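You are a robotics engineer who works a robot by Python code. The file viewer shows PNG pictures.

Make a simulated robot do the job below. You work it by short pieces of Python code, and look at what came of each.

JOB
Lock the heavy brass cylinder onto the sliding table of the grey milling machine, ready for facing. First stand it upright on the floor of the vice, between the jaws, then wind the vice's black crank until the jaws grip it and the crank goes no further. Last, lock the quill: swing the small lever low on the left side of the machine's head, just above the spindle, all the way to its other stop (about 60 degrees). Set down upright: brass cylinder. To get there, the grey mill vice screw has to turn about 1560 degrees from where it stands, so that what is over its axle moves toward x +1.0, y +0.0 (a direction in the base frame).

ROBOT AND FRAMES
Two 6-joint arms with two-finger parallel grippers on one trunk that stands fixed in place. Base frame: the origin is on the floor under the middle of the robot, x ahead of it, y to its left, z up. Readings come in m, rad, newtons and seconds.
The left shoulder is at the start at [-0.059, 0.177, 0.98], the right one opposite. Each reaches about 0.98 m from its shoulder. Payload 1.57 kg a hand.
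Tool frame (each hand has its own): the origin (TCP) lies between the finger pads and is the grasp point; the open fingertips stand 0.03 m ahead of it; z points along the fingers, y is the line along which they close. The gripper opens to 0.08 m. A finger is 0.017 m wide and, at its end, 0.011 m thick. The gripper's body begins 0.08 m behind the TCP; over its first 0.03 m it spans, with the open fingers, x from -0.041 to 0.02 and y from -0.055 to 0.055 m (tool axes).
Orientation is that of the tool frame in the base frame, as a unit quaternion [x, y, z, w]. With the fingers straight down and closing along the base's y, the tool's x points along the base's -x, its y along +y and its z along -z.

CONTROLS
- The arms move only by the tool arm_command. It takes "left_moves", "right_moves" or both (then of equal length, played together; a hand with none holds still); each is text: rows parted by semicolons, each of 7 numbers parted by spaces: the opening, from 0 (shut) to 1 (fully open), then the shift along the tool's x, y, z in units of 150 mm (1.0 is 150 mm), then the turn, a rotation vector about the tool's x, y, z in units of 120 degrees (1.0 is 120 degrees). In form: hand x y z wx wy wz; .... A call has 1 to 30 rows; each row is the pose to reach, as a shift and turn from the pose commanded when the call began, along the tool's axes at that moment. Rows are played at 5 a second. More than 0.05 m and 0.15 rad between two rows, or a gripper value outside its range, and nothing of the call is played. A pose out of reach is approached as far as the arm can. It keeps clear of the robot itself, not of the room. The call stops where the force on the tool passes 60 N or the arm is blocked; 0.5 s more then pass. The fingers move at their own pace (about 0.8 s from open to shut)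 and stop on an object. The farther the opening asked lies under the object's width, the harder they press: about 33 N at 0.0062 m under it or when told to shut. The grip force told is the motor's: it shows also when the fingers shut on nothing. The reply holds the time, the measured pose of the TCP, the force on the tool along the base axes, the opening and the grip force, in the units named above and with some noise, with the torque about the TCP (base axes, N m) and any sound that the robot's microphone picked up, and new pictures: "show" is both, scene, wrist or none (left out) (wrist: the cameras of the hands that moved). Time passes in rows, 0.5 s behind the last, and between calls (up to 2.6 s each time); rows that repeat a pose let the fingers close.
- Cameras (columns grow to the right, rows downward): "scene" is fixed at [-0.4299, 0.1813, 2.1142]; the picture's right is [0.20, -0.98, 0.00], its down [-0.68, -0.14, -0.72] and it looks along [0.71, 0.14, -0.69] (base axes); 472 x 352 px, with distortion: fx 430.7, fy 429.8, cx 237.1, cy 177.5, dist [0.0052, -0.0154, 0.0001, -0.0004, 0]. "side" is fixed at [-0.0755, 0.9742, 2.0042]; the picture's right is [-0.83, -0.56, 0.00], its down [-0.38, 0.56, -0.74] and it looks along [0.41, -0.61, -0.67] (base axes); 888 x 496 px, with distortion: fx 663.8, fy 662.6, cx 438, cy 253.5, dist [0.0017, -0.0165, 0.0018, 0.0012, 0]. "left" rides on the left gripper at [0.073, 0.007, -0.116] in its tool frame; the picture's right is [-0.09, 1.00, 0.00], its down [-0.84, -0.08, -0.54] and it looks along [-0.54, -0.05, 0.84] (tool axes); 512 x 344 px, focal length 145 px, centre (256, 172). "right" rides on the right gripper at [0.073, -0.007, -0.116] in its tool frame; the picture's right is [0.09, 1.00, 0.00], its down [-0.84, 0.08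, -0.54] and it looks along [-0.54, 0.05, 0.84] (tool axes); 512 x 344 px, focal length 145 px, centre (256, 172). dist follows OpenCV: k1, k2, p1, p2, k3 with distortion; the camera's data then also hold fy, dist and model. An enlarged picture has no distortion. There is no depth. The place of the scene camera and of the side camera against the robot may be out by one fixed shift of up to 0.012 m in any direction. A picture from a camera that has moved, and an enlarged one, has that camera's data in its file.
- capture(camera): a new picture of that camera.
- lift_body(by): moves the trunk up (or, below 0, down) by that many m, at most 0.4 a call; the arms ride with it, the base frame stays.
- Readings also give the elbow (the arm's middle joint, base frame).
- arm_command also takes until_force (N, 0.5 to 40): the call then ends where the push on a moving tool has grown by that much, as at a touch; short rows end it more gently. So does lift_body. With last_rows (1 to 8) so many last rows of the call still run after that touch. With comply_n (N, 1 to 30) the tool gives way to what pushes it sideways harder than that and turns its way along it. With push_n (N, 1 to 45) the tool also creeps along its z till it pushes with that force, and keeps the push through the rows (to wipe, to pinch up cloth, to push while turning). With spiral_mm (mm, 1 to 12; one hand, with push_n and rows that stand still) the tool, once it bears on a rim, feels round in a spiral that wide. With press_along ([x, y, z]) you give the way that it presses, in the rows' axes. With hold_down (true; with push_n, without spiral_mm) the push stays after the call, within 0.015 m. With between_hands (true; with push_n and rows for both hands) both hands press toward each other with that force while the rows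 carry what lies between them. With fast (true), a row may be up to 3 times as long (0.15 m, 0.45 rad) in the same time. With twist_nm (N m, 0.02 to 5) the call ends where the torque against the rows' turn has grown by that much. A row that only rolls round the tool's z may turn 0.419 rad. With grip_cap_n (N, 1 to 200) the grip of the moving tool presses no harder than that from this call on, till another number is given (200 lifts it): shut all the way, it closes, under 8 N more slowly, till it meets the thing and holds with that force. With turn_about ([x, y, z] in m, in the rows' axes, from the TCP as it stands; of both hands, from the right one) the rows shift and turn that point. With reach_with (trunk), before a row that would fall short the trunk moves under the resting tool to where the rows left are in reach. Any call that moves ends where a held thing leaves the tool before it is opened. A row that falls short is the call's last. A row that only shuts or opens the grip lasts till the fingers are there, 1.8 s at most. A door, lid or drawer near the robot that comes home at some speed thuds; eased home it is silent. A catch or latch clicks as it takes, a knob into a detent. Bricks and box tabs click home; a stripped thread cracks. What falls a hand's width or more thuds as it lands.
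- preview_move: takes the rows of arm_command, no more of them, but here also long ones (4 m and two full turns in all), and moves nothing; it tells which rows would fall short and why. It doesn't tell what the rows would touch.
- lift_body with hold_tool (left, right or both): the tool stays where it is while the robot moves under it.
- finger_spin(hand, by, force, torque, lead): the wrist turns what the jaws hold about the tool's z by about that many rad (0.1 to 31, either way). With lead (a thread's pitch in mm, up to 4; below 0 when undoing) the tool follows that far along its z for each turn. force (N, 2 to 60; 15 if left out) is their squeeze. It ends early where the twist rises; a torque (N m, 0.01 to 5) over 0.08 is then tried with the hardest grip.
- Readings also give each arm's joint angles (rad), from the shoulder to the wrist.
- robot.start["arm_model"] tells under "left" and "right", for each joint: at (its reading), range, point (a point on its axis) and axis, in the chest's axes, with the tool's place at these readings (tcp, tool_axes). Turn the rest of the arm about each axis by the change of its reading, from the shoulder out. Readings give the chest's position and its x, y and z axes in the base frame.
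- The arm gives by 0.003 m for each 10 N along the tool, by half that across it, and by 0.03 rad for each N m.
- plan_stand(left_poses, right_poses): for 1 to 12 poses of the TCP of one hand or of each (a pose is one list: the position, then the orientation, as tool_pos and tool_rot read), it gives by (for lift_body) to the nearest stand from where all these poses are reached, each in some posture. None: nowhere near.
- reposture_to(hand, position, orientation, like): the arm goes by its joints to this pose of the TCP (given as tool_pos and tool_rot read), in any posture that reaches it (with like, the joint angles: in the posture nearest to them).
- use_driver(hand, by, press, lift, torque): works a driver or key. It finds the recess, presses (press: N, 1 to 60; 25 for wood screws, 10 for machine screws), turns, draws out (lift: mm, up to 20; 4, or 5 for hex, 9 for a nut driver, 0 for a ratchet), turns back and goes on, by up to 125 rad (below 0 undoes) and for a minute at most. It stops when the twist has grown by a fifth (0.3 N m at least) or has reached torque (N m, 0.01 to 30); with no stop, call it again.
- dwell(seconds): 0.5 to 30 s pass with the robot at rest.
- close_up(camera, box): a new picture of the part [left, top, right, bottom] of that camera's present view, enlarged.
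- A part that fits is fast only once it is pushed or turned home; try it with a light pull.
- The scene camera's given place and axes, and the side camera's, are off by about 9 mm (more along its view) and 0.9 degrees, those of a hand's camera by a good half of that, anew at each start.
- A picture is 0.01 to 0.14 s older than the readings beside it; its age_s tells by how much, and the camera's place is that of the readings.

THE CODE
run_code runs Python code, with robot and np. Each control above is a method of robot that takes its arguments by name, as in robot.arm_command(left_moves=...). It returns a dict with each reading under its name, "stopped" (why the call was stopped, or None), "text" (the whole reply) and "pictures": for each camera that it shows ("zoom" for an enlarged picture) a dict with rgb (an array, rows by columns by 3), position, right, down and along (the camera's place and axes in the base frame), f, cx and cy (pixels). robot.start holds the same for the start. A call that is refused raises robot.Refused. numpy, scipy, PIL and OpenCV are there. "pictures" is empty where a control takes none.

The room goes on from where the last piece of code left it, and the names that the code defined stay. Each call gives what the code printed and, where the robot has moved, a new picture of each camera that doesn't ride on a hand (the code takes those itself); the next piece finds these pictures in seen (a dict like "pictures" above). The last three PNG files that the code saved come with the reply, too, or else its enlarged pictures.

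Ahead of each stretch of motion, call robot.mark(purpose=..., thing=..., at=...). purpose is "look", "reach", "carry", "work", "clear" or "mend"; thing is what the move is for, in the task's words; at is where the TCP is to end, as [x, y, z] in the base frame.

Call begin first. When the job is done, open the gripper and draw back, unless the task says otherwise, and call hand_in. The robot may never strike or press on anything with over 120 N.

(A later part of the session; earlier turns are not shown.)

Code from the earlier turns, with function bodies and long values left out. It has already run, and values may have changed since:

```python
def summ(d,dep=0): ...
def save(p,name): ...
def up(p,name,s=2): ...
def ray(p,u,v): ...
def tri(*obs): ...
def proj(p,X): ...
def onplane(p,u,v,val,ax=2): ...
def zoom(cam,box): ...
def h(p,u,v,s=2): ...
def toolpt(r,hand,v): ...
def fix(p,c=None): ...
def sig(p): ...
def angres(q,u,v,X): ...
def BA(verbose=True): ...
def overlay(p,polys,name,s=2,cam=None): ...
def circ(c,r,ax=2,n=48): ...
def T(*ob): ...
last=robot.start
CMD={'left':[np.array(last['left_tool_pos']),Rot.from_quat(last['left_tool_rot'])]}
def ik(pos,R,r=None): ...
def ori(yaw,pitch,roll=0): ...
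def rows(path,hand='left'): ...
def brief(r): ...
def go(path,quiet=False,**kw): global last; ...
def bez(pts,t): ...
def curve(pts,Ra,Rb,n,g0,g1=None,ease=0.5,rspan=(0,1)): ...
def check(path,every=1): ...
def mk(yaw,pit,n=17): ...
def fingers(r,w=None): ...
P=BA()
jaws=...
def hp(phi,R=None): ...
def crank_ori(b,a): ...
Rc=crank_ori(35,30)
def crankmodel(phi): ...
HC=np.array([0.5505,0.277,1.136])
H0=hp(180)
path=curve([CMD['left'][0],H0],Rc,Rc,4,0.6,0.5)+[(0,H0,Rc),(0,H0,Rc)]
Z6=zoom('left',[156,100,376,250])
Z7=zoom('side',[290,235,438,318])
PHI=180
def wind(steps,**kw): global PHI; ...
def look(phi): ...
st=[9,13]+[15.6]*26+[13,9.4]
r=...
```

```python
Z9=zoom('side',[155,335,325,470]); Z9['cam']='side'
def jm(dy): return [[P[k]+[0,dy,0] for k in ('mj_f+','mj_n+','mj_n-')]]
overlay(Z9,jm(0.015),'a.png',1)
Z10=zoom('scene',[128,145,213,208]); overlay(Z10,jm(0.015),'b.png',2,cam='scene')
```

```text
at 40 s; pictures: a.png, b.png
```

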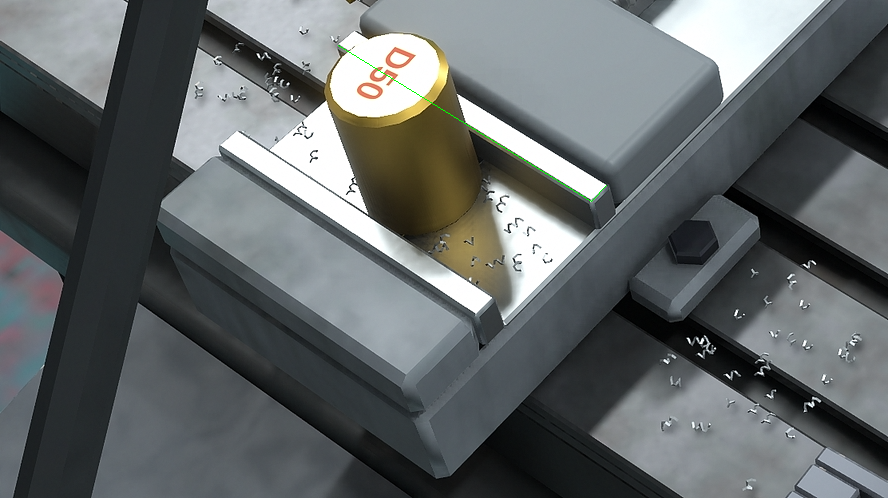

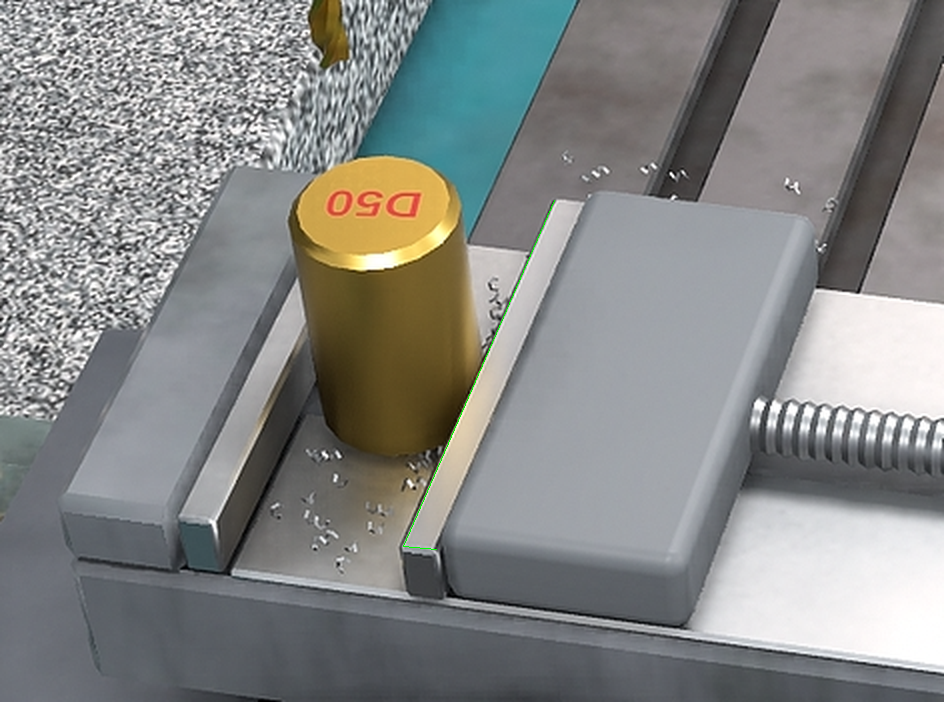

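```python
r=wind([9,13]+[15]*19+[13,10],grip_cap_n=22)
Z6=zoom('left',[156,100,376,250]); overlay(Z6,crankmodel(PHI),'a.png',cam='left')
Z10=zoom('scene',[128,145,213,208]); overlay(Z10,jm((PHI-180)/360*0.005),'b.png',2,cam='scene')
```

```text
t 45.6 stop None pos [0.5974, 0.2762, 1.0649] F [4.7, -1.3, 0.1] T [-0.12, 0.15, 0.16] w 0.0217 gf 19.7
phi cmd 1590.0000000000005 150.00000000000045 meas 146.6 rad 0.0852 Frad 2.5 Ftan -4.0
at 46 s; pictures: scene, side, a.png, b.png
```

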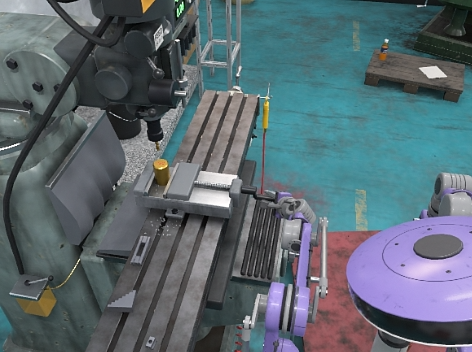

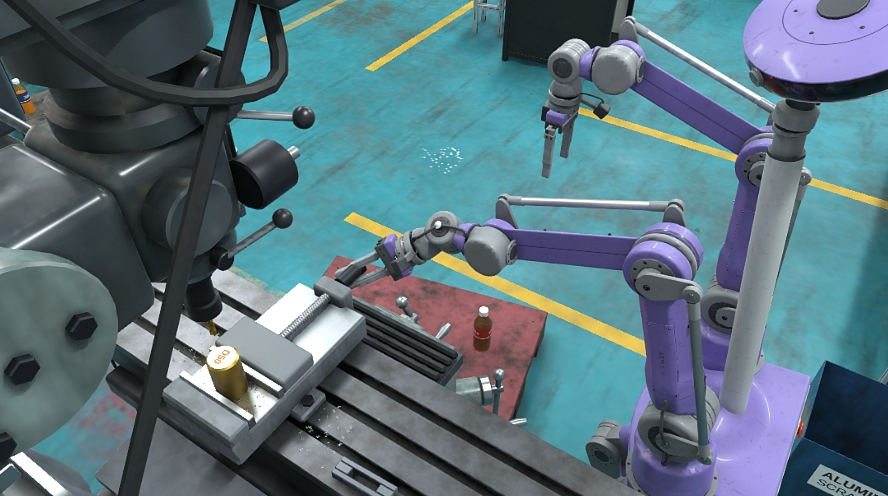

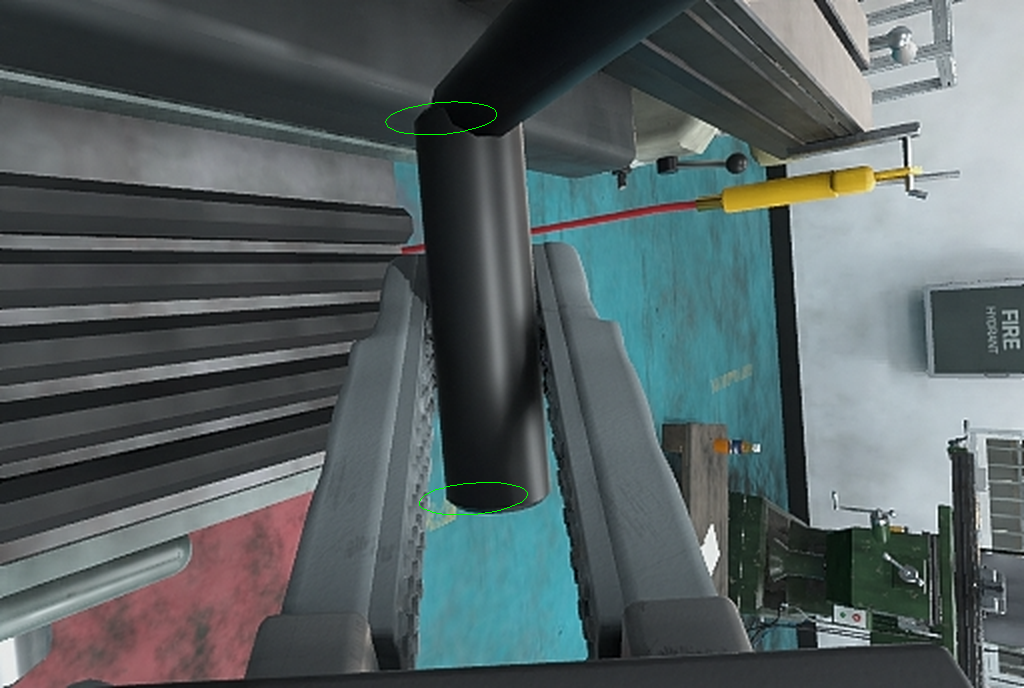

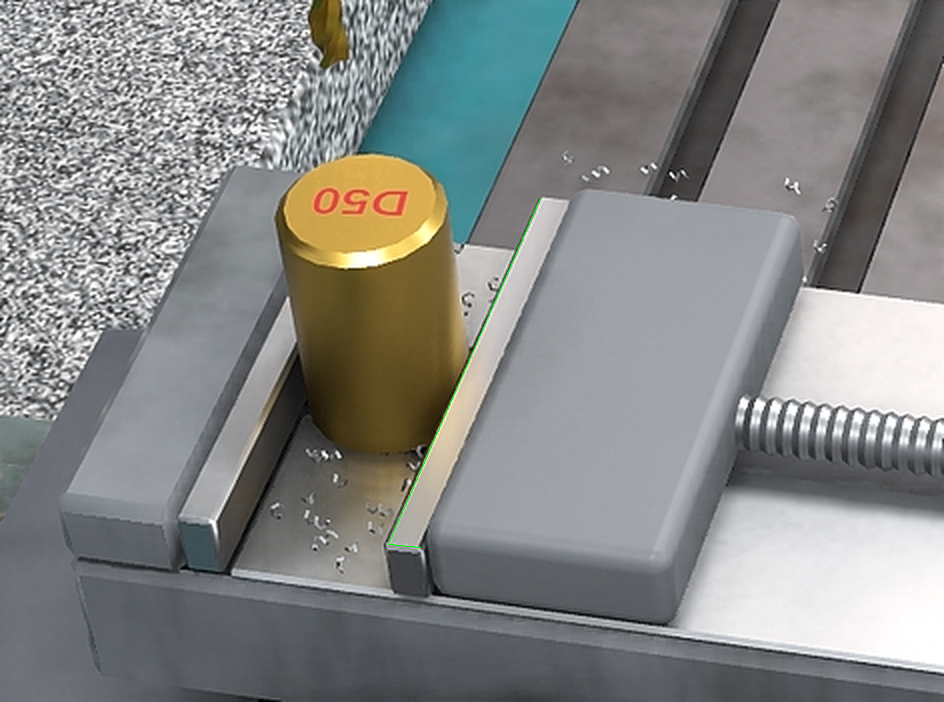

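```python
r=wind([7]*27,until_force=22)
print(r['text'])
d=np.array(r['left_tool_pos'])-HC; fm=1440+np.degrees(np.arctan2(d[0],d[2]))%360
Z6=zoom('left',[156,100,376,250]); overlay(Z6,crankmodel(fm),'a.png',cam='left')
Z10=zoom('scene',[128,145,213,208]); overlay(Z10,jm((fm-180)/360*0.005),'b.png',2,cam='scene')
```

```text
t 51.6 stop stopped in row 13 (left hand): the force on the tool changed by as much as was asked; the commanded pose now lies on the row's line, as far along as the tool got pos [0.4793, 0.2773, 1.0862] F [-2.1, 2.7, 1.5] T [0.07, -0.1, 0.01] w 0.0217 gf 22.1
phi cmd 1779.0000000000005 339.00000000000045 meas 235.0 rad 0.0869 Frad 0.9 Ftan 2.4
stopped in row 13 (left hand): the force on the tool changed by as much as was asked; the commanded pose now lies on the row's line, as far along as the tool got
time: 51.6
left_tool_pos: [0.4793, 0.2773, 1.0862]
left_tool_rot: [0.523, 0.691, 0.476, 0.148]
left_contact_force: [-2.1, 2.7, 1.5]
left_torque: [0.07, -0.1, 0.01]
left_width: 0.0217
left_grasp_force: 22.1
left_joint angles: [-0.031, -0.187, 0.0, 1.778, -0.934, 0.716, -0.759]
left_elbow: [-0.0695, 0.1793, 1.3218]
right_tool_pos: [0.3799, -0.1772, 1.1805]
right_tool_rot: [0.001, 1.0, 0.0, 0.0]
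right_contact_force: [-0.2, 0.2, 0.5]
right_torque: [0.0, -0.01, -0.02]
right_width: 0.0798
right_grasp_force: 0.0
right_joint angles: [0.0, -0.044, 0.0, 1.115, 0.0, 1.419, 0.0]
right_elbow: [-0.0221, -0.1776, 1.3187]
left joints allow a turn about the tool's z of: [2.269, -3.665]
trunk travel left (down, up): [-0.263, 0.064]
chest position: [-0.0886, -0.0002, 0.986]
chest axes: [[0.9886, 0.0, -0.1507], [0.0, 1.0, -0.0002], [0.1507, 0.0002, 0.9886]]
stopped in row 13 (left hand): the force on the tool changed by as much as was asked; the commanded pose now lies on the row's line, as far along as the tool got
at 52 s; pictures: scene, side, a.png, b.png
```

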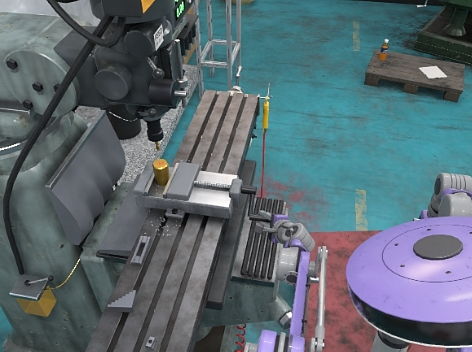

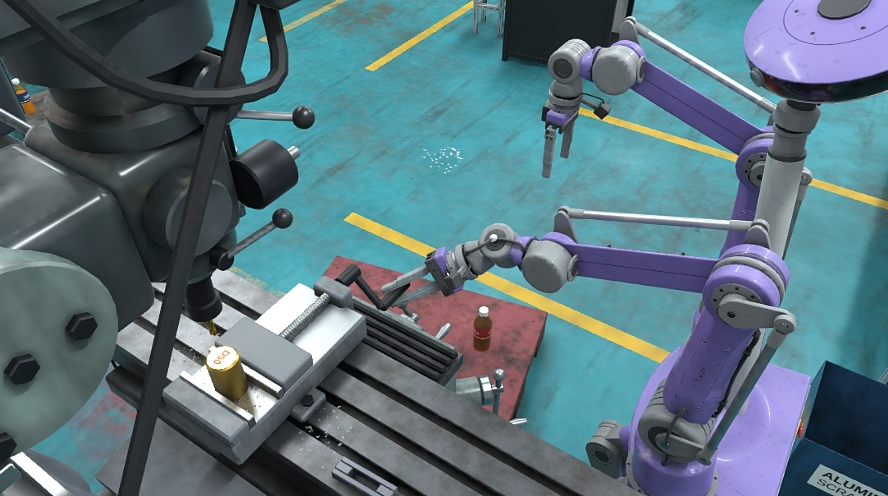

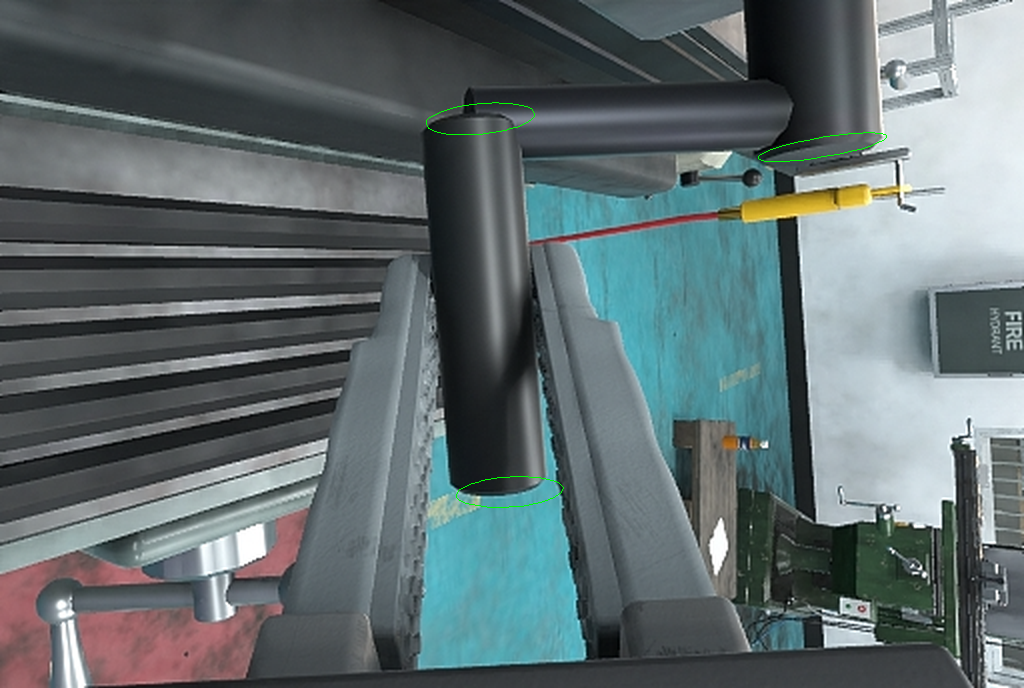

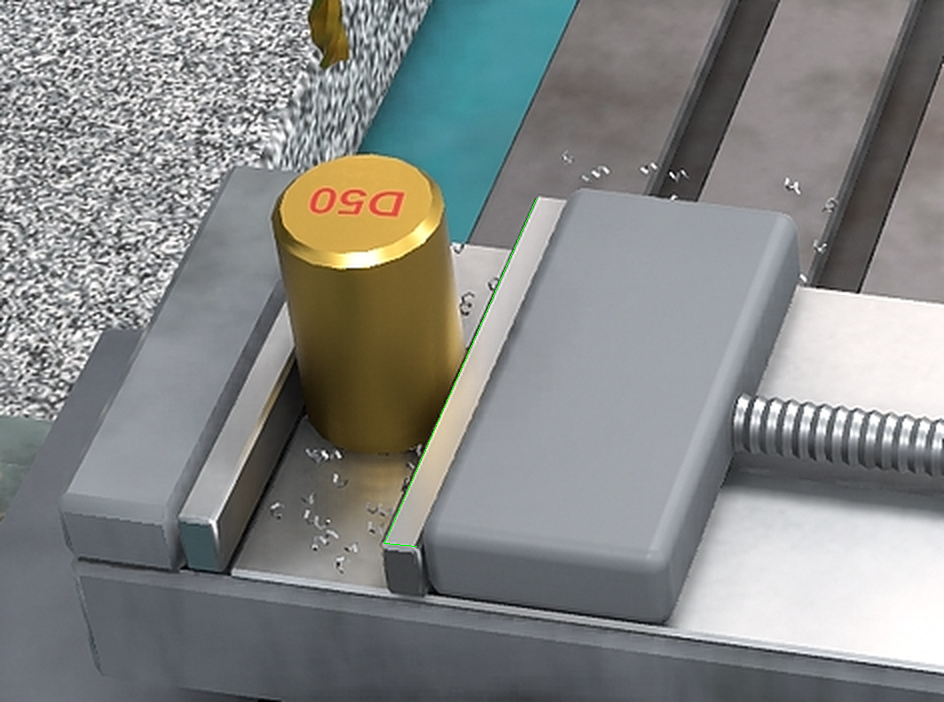

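```python
Zs1=zoom('scene',[225,170,305,230]); Zs1['cam']='scene'; overlay(Zs1,crankmodel(232),'a.png')
Zt1=zoom('side',[300,245,448,328]); Zt1['cam']='side'; overlay(Zt1,crankmodel(232),'b.png',1)
Zu1=zoom('side',[160,335,308,418]); Zu1['cam']='side'; save(Zu1,'c.png')
```

```text
at 52 s; pictures: a.png, b.png, c.png
```

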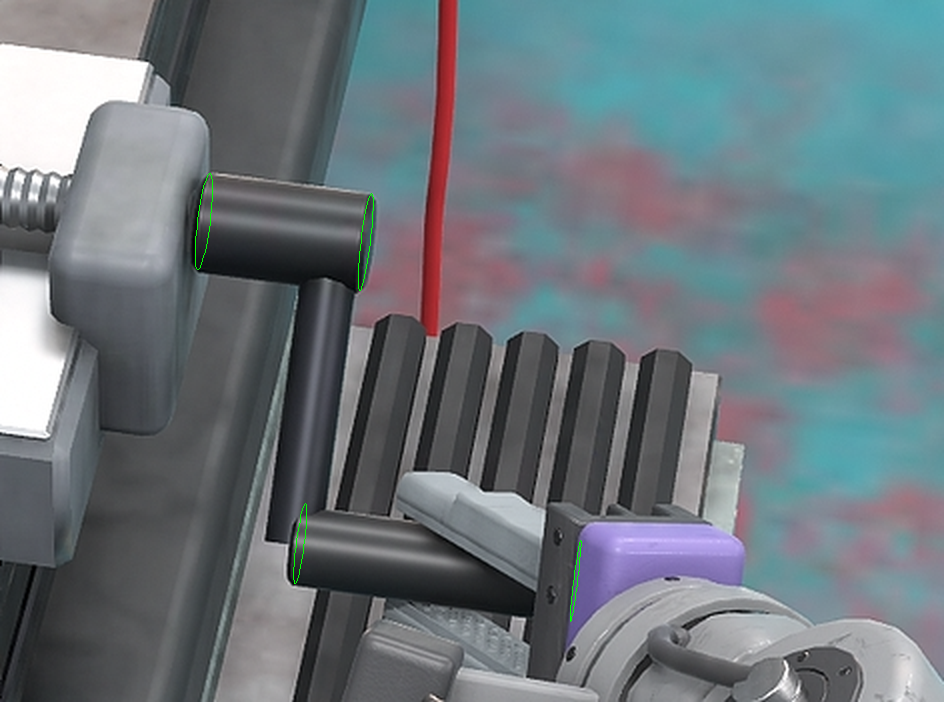

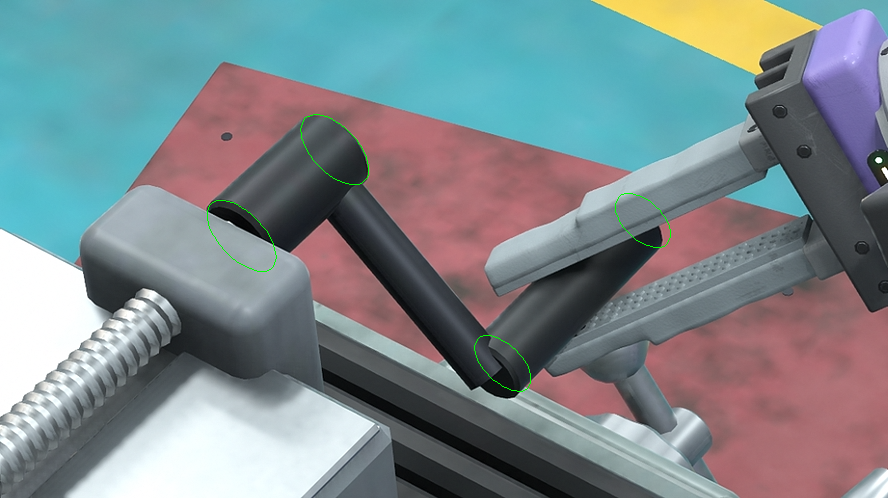

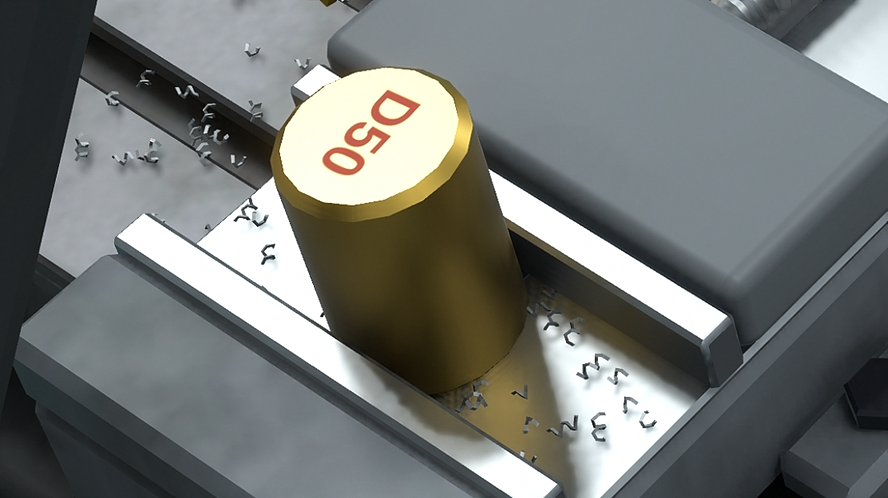

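```python
p0=np.array(last['left_tool_pos']); CMD['left']=[p0,Rc]
path=[(0,p0+hp(f)-hp(231),Rc) for f in 231+2.5*np.arange(1,31)]
r=go(path,until_force=36,grip_cap_n=200)
d=np.array(r['left_tool_pos'])-(p0-hp(231))-HC; fm=np.degrees(np.arctan2(d[0],d[2]))%360; print(fm)
Z6=zoom('left',[156,100,376,250]); overlay(Z6,crankmodel(fm),'a.png',cam='left')
Zt2=zoom('side',[300,245,448,328]); Zt2['cam']='side'; overlay(Zt2,crankmodel(232),'b.png',1)
Zu2=zoom('side',[160,335,308,418]); Zu2['cam']='side'; save(Zu2,'c.png')
```

```text
time: 58.1
left_tool_pos: [0.471, 0.2773, 1.1904]
left_tool_rot: [0.522, 0.691, 0.478, 0.146]
left_contact_force: [-13.5, 3.1, 0.8]
left_torque: [0.08, 0.01, 0.08]
left_width: 0.0204
left_grasp_force: 28.7
left_joint angles: [-0.037, -0.26, 0.0, 1.438, -0.942, 0.726, -0.752]
left_elbow: [-0.0978, 0.1816, 1.3204]
right_tool_pos: [0.3784, -0.1767, 1.1814]
right_tool_rot: [0.001, 1.0, 0.0, 0.001]
right_contact_force: [-0.6, 0.1, 0.6]
right_torque: [0.0, 0.05, 0.0]
right_width: 0.0798
right_grasp_force: 0.1
right_joint angles: [0.0, -0.044, 0.0, 1.115, 0.0, 1.419, 0.0]
right_elbow: [-0.0198, -0.1763, 1.3228]
left joints allow a turn about the tool's z of: [2.269, -3.665]
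trunk travel left (down, up): [-0.263, 0.064]
chest position: [-0.0907, 0.0003, 0.985]
chest axes: [[0.9888, -0.0001, -0.1494], [0.0, 1.0, -0.0004], [0.1494, 0.0004, 0.9888]]
304.2918921731982
at 58 s; pictures: scene, side, a.png, b.png, c.png
```

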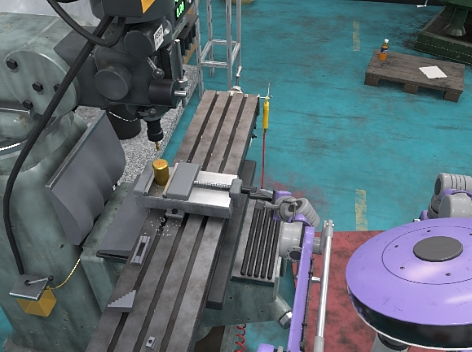

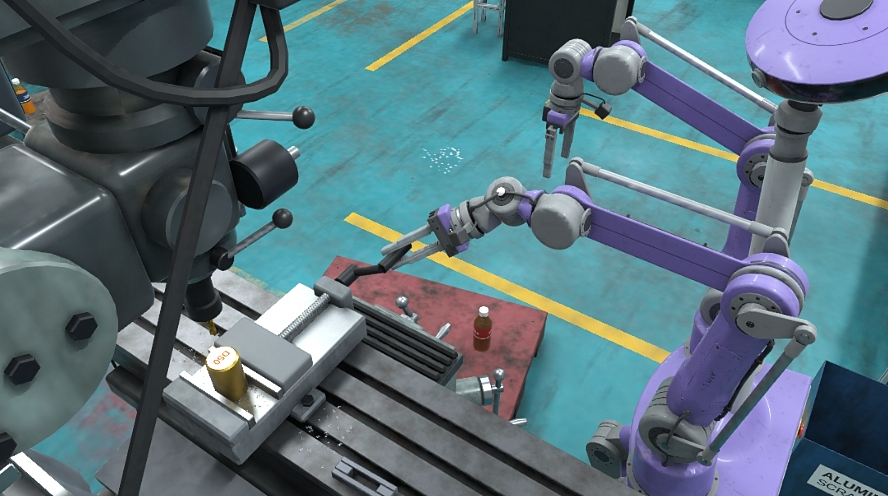

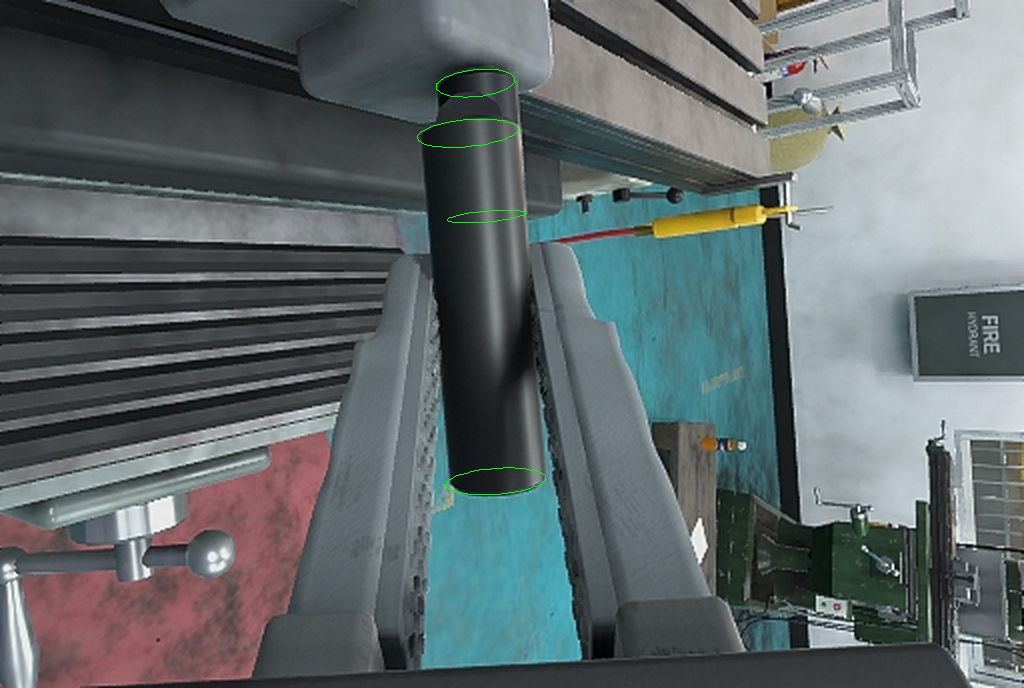

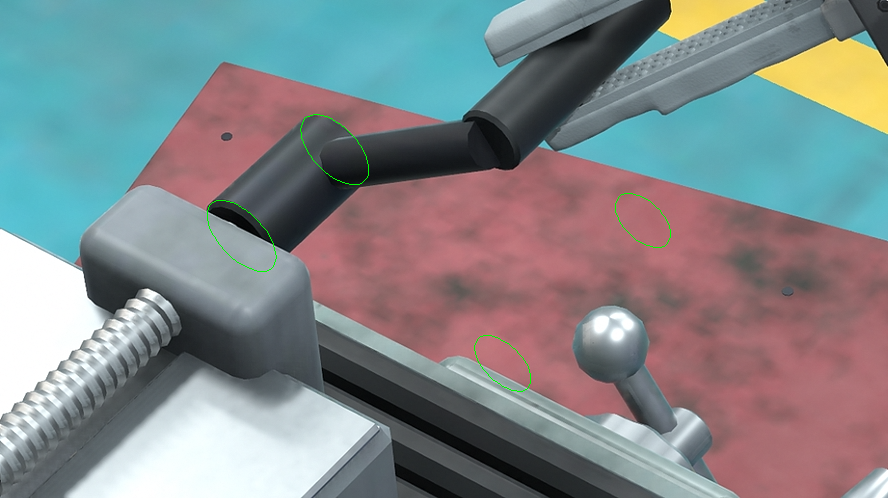

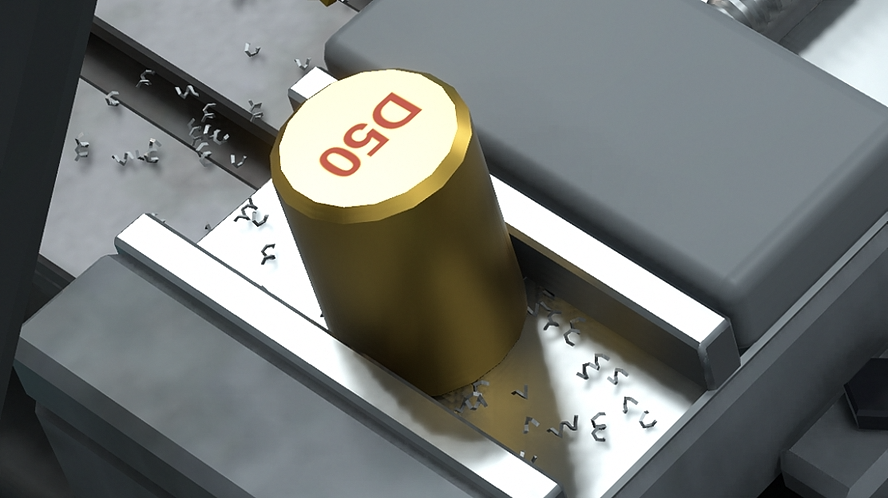

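```python
off=p0-hp(231); off2=off+np.array([-0.003,0,0.002])
fs=306+3.0*np.arange(1,31)
path=[(0,hp(f)+off+(off2-off)*min(1,(i+1)/3),Rc) for i,f in enumerate(fs)]
r=go(path,until_force=34)
def rep(r,off):
    d=np.array(r['left_tool_pos'])-off-HC; fm=np.degrees(np.arctan2(d[0],d[2]))%360; F=np.array(r['left_contact_force'])
    er=np.array([d[0],0,d[2]])/np.hypot(d[0],d[2]); et=np.array([er[2],0,-er[0]]); print('phi %.1f rad %.4f Frad %.1f Ftan %.1f'%(fm,np.hypot(d[0],d[2]),F@er,F@et)); return fm
fm=rep(r,off2)
Z6=zoom('left',[156,100,376,250]); overlay(Z6,crankmodel(fm),'a.png',cam='left')
Zt3=zoom('side',[290,210,438,293]); Zt3['cam']='side'; overlay(Zt3,crankmodel(fm),'b.png',1)
Zu3=zoom('side',[160,335,308,418]); Zu3['cam']='side'; save(Zu3,'c.png')
```

```text
time: 61.3
left_tool_pos: [0.5016, 0.278, 1.2186]
left_tool_rot: [0.526, 0.693, 0.472, 0.14]
left_contact_force: [-5.8, 0.5, 4.5]
left_torque: [-0.04, 0.12, 0.25]
left_width: 0.0215
left_grasp_force: 32.8
left_joint angles: [-0.031, -0.166, 0.0, 1.342, -0.916, 0.733, -0.782]
left_elbow: [-0.0635, 0.1795, 1.3222]
right_tool_pos: [0.3789, -0.1772, 1.1809]
right_tool_rot: [0.001, 1.0, 0.0, 0.001]
right_contact_force: [-0.1, 0.2, 0.5]
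right_torque: [-0.01, -0.02, 0.02]
right_width: 0.0798
right_grasp_force: 0.0
right_joint angles: [0.0, -0.044, 0.0, 1.115, 0.0, 1.419, 0.0]
right_elbow: [-0.0225, -0.1754, 1.3221]
left joints allow a turn about the tool's z of: [2.269, -3.665]
trunk travel left (down, up): [-0.263, 0.065]
chest position: [-0.0904, -0.0005, 0.984]
chest axes: [[0.9887, 0.0, -0.15], [0.0, 1.0, 0.0], [0.15, 0.0, 0.9887]]
stopped in row 13 (left hand): the force on the tool changed by as much as was asked; the commanded pose now lies on the row's line, as far along as the tool got
phi 332.1 rad 0.0870 Frad 6.7 Ftan -3.0
at 61 s; pictures: scene, side, a.png, b.png, c.png
```

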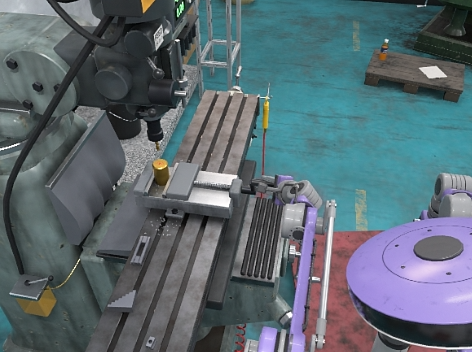

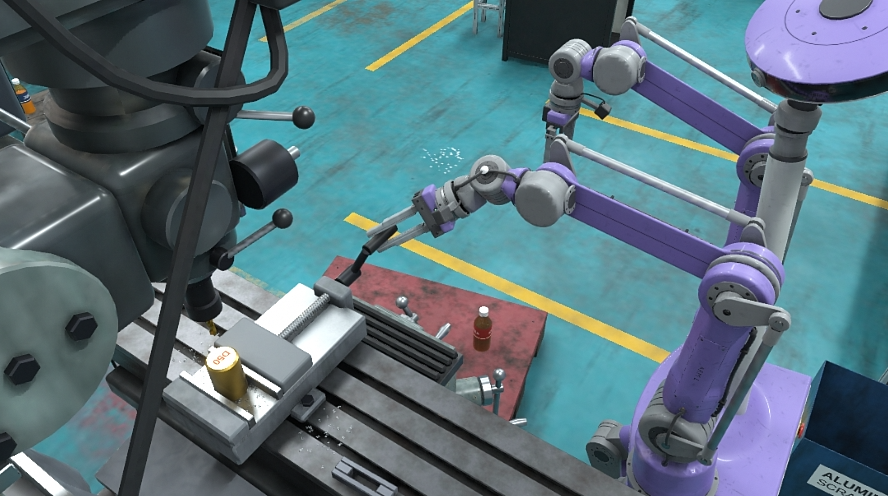

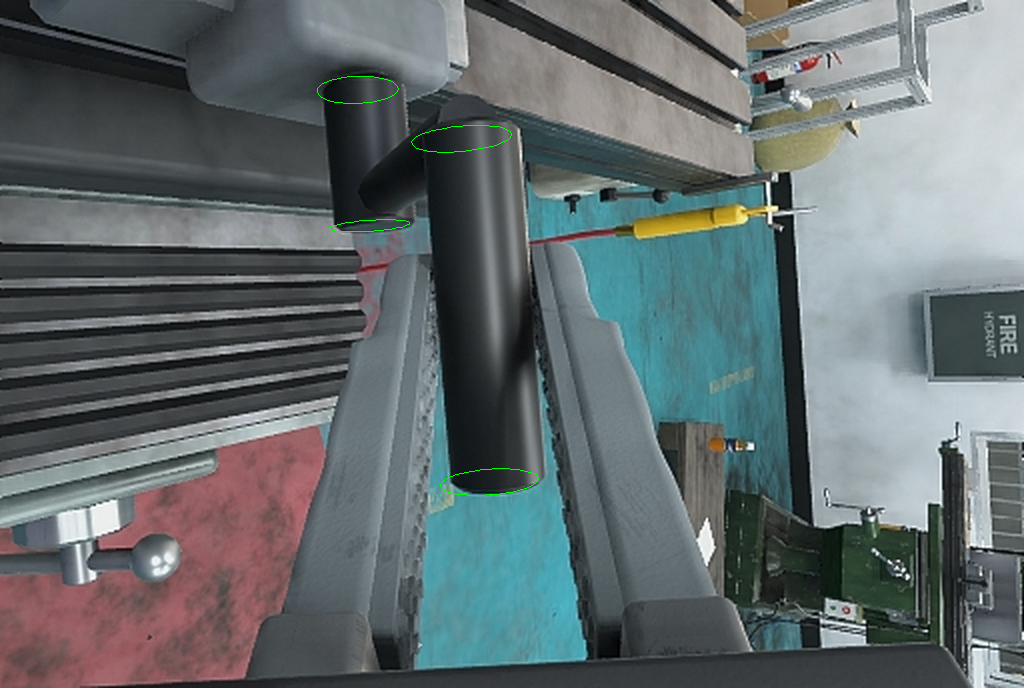

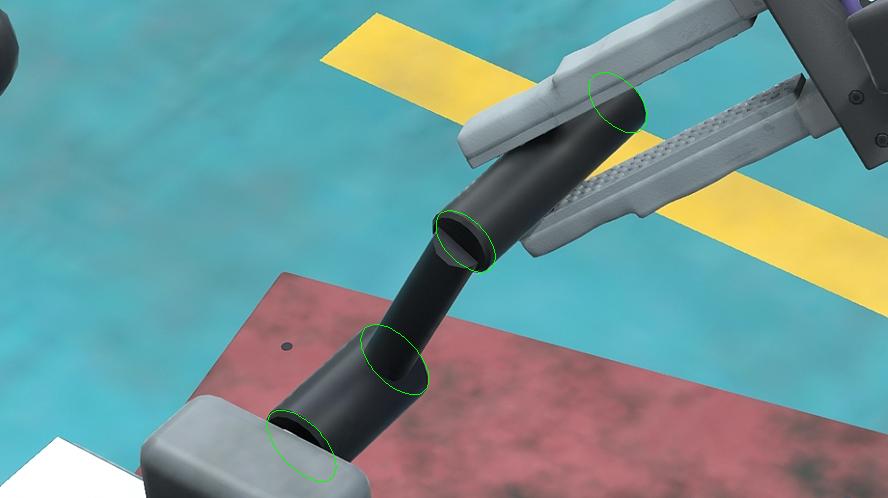

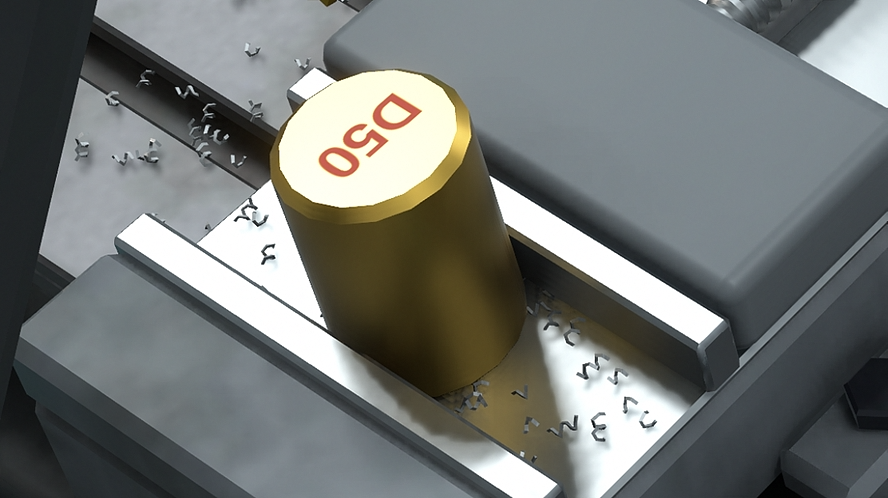

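```python
p1=np.array(last['left_tool_pos']); CMD['left']=[p1,Rc]; off3=p1-hp(332)
path=[(0,hp(f)+off3,Rc) for f in 332+2.5*np.arange(1,25)]
r=go(path,until_force=36)
fm=rep(r,off3)
Zt4=zoom('side',[290,210,438,293]); Zt4['cam']='side'; overlay(Zt4,crankmodel(332.1),'b.png',1)
Zu4=zoom('side',[160,335,308,418]); Zu4['cam']='side'; save(Zu4,'c.png')
```

```text
time: 62.7
left_tool_pos: [0.5019, 0.278, 1.2185]
left_tool_rot: [0.525, 0.694, 0.472, 0.142]
left_contact_force: [-7.0, -0.6, -3.8]
left_torque: [0.13, 0.09, 0.24]
left_width: 0.0215
left_grasp_force: 33.4
left_joint angles: [-0.031, -0.168, 0.0, 1.342, -0.918, 0.73, -0.778]
left_elbow: [-0.0635, 0.1795, 1.3222]
right_tool_pos: [0.3789, -0.1771, 1.182]
right_tool_rot: [0.001, 1.0, 0.0, 0.001]
right_contact_force: [-0.6, -0.6, -0.1]
right_torque: [-0.01, -0.02, 0.03]
right_width: 0.0798
right_grasp_force: 0.1
right_joint angles: [0.0, -0.044, 0.0, 1.115, 0.0, 1.419, 0.0]
right_elbow: [-0.0225, -0.1754, 1.3221]
left joints allow a turn about the tool's z of: [2.269, -3.665]
trunk travel left (down, up): [-0.263, 0.065]
chest position: [-0.0902, -0.0004, 0.984]
chest axes: [[0.9886, 0.0, -0.1503], [0.0, 1.0, -0.0001], [0.1503, 0.0001, 0.9886]]
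stopped in row 4 (left hand): the force on the tool changed by as much as was asked; the commanded pose now lies on the row's line, as far along as the tool got
phi 332.1 rad 0.0848 Frad -0.1 Ftan -8.0
at 63 s; pictures: scene, side, b.png, c.png
```

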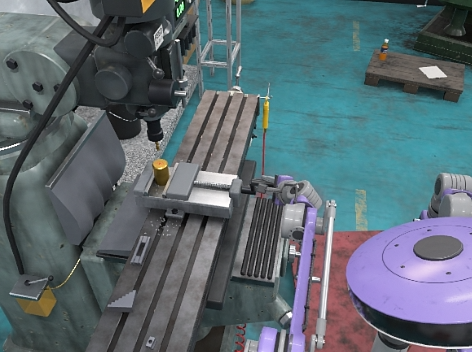

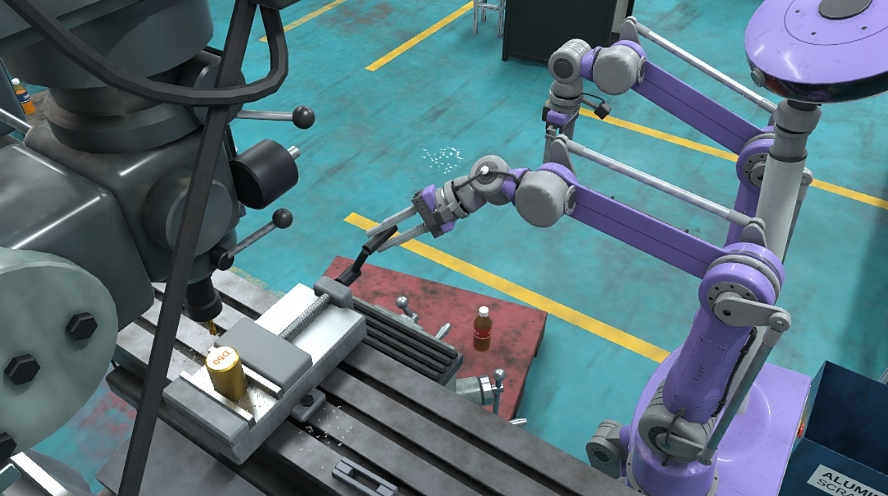

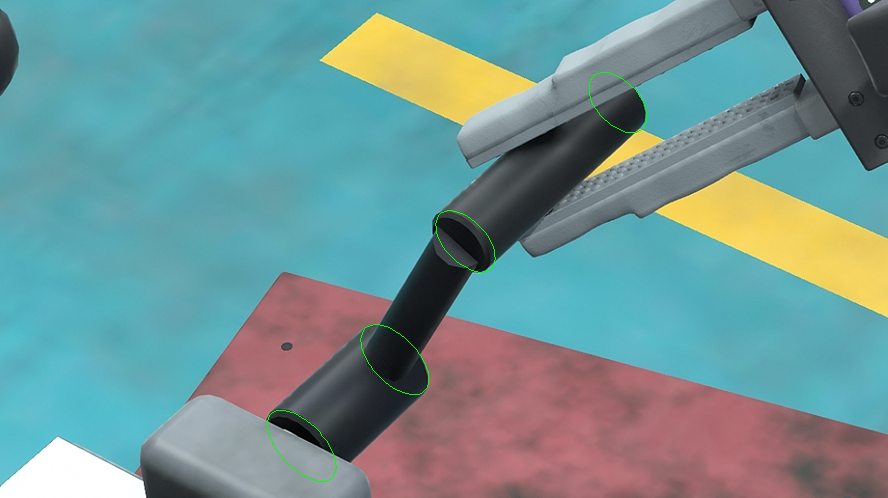

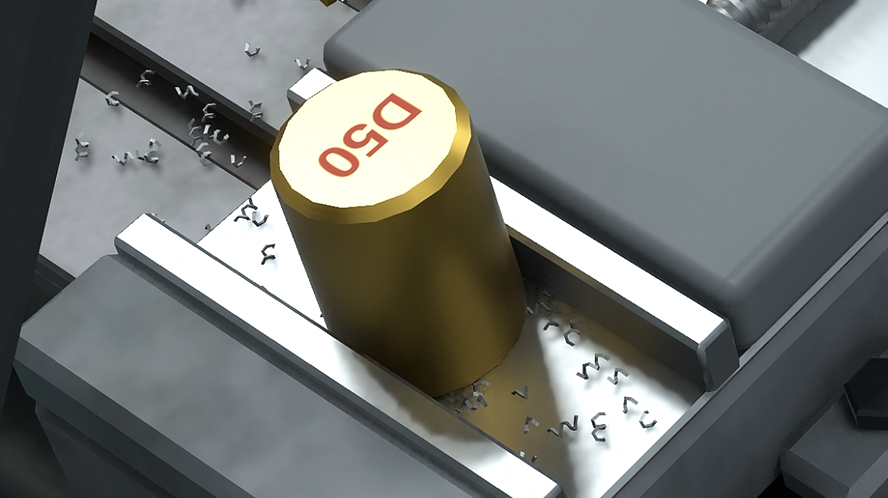

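```python
Zv=zoom('side',[110,95,370,290]); Zv['cam']='side'; save(Zv,'a.png')
Zw=zoom('scene',[80,45,200,135]); Zw['cam']='scene'; up(Zw,'b.png')
print(P['lball'],P['lhub'])
```

```text
[0.4217 0.57   1.4949] [0.468  0.6295 1.447 ]
at 63 s; pictures: a.png, b.png
```

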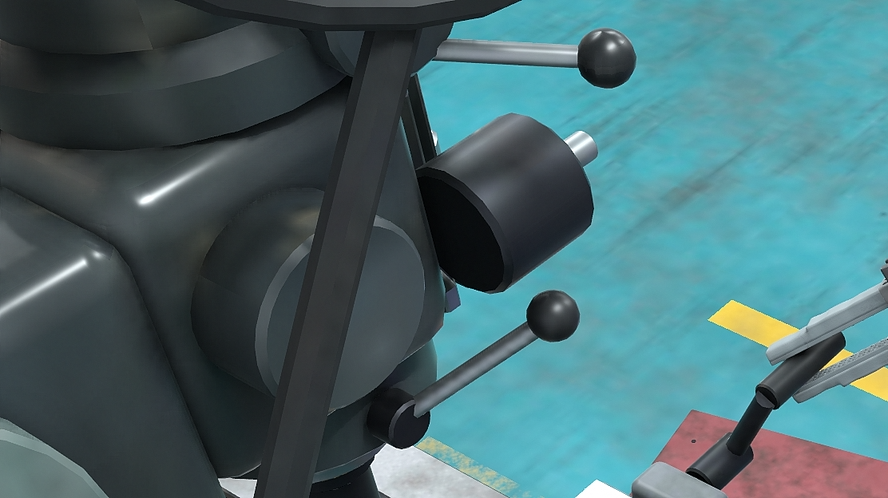

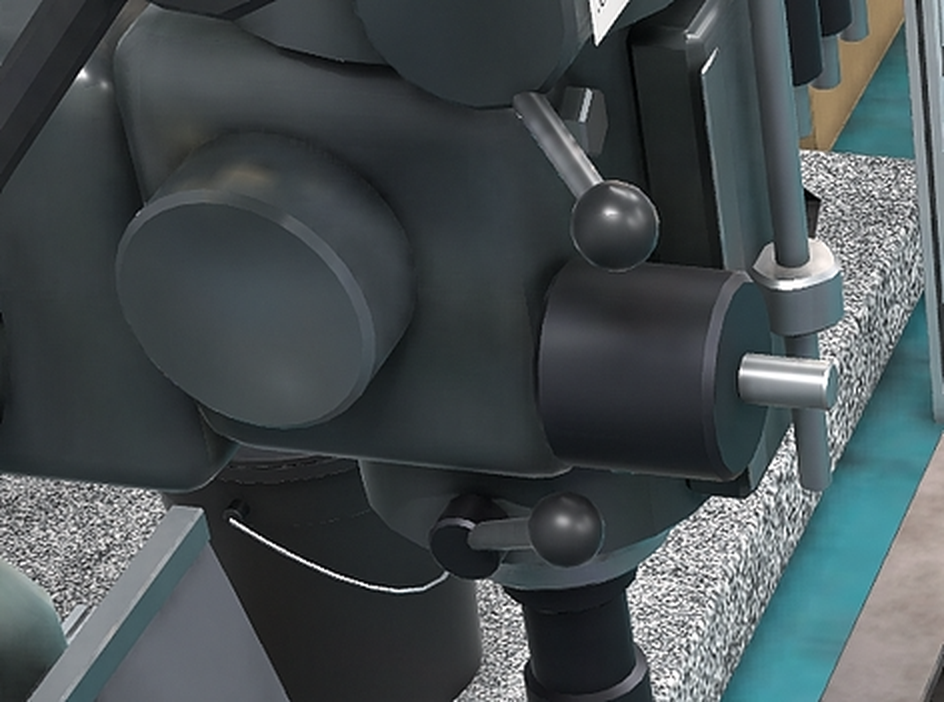

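```python
print('upper ball',T((Zv,607,58),h(Zw,615,225)))
print('knob pin end',T((Zv,588,142),h(Zw,830,383)))
print('cover centre',T((Zv,345,318),h(Zw,240,314)))
k=T((Zv,588,142),h(Zw,830,383))[0]
LB=P['lball']; LH=P['lhub']; RL=np.hypot(*(LB-LH)[1:]); TH0=np.degrees(np.arctan2(LB[2]-LH[2],LH[1]-LB[1])); print(RL,TH0)
def lp(th): return np.array([LB[0],LH[1]-RL*np.cos(np.radians(th)),LH[2]+RL*np.sin(np.radians(th))])
pl=[circ([k[0],y,k[2]],0.033,1) for y in (k[1]+0.028,k[1]+0.08)]+[[lp(t) for t in np.linspace(TH0-60,TH0+60,20)]]
overlay(Zv,pl,'a.png',1); overlay(Zw,pl,'b.png')
for yaw in (0,20,40):
    for pit in (-20,0,10):
        for roll in (90,):
            R=ori(yaw,pit,roll); print(yaw,pit,roll,np.round(ik(lp(TH0),R),2),np.round(ik(lp(TH0-60),R),2),np.round(ik(lp(TH0+60),R)[[2,6]],2))
```

```text
upper ball (array([0.4018, 0.5293, 1.6202]), [0.0, 0.0])
knob pin end (array([0.4657, 0.4899, 1.5315]), [0.0001, 0.0001])
cover centre (array([0.4282, 0.6709, 1.5604]), [0.0001, 0.0001])
0.07637766089343184 38.81682914946349
0 -20 90 [1.09 0.17 1.12 2.12 1.15 2.9  0.59] [1.05 0.08 1.38 2.13 1.12 2.87 0.53] [0.88 0.65]
0 0 90 [1.14 0.32 0.79 1.74 1.14 3.07 0.64] [1.1  0.12 1.14 1.74 1.11 3.07 0.58] [0.6 0.7]
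0 10 90 [ 1.14  0.52  0.52  1.54  1.14 -3.13  0.67] [ 1.11  0.18  0.98  1.54  1.11 -3.13  0.61] [0.57 0.73]
20 -20 90 [0.98 0.01 1.13 2.33 0.76 2.6  0.56] [ 0.93 -0.07  1.38  2.36  0.73  2.56  0.5 ] [0.99 0.61]
20 0 90 [1.02 0.1  0.85 1.8  0.68 3.02 0.62] [ 0.98 -0.05  1.14  1.81  0.64  3.    0.55] [0.52 0.67]
20 10 90 [ 1.03  0.26  0.62  1.52  0.69 -3.05  0.65] [ 0.99  0.01  1.    1.52  0.64 -3.05  0.58] [0.5 0.7]
40 -20 90 [ 0.8  -0.06  1.11  3.03  0.47  1.81  0.55] [ 0.75 -0.13  1.35  3.12  0.46  1.71  0.49] [1.  0.6]
40 0 90 [0.83 0.03 0.83 2.33 0.17 2.49 0.61] [ 0.78 -0.12  1.11  2.57  0.14  2.24  0.54] [0.6  0.65]
40 10 90 [ 0.84  0.17  0.63  1.2   0.16 -2.68  0.64] [ 0.79 -0.06  0.98  1.05  0.12 -2.53  0.57] [0.44 0.69]
at 63 s; pictures: a.png, b.png
```

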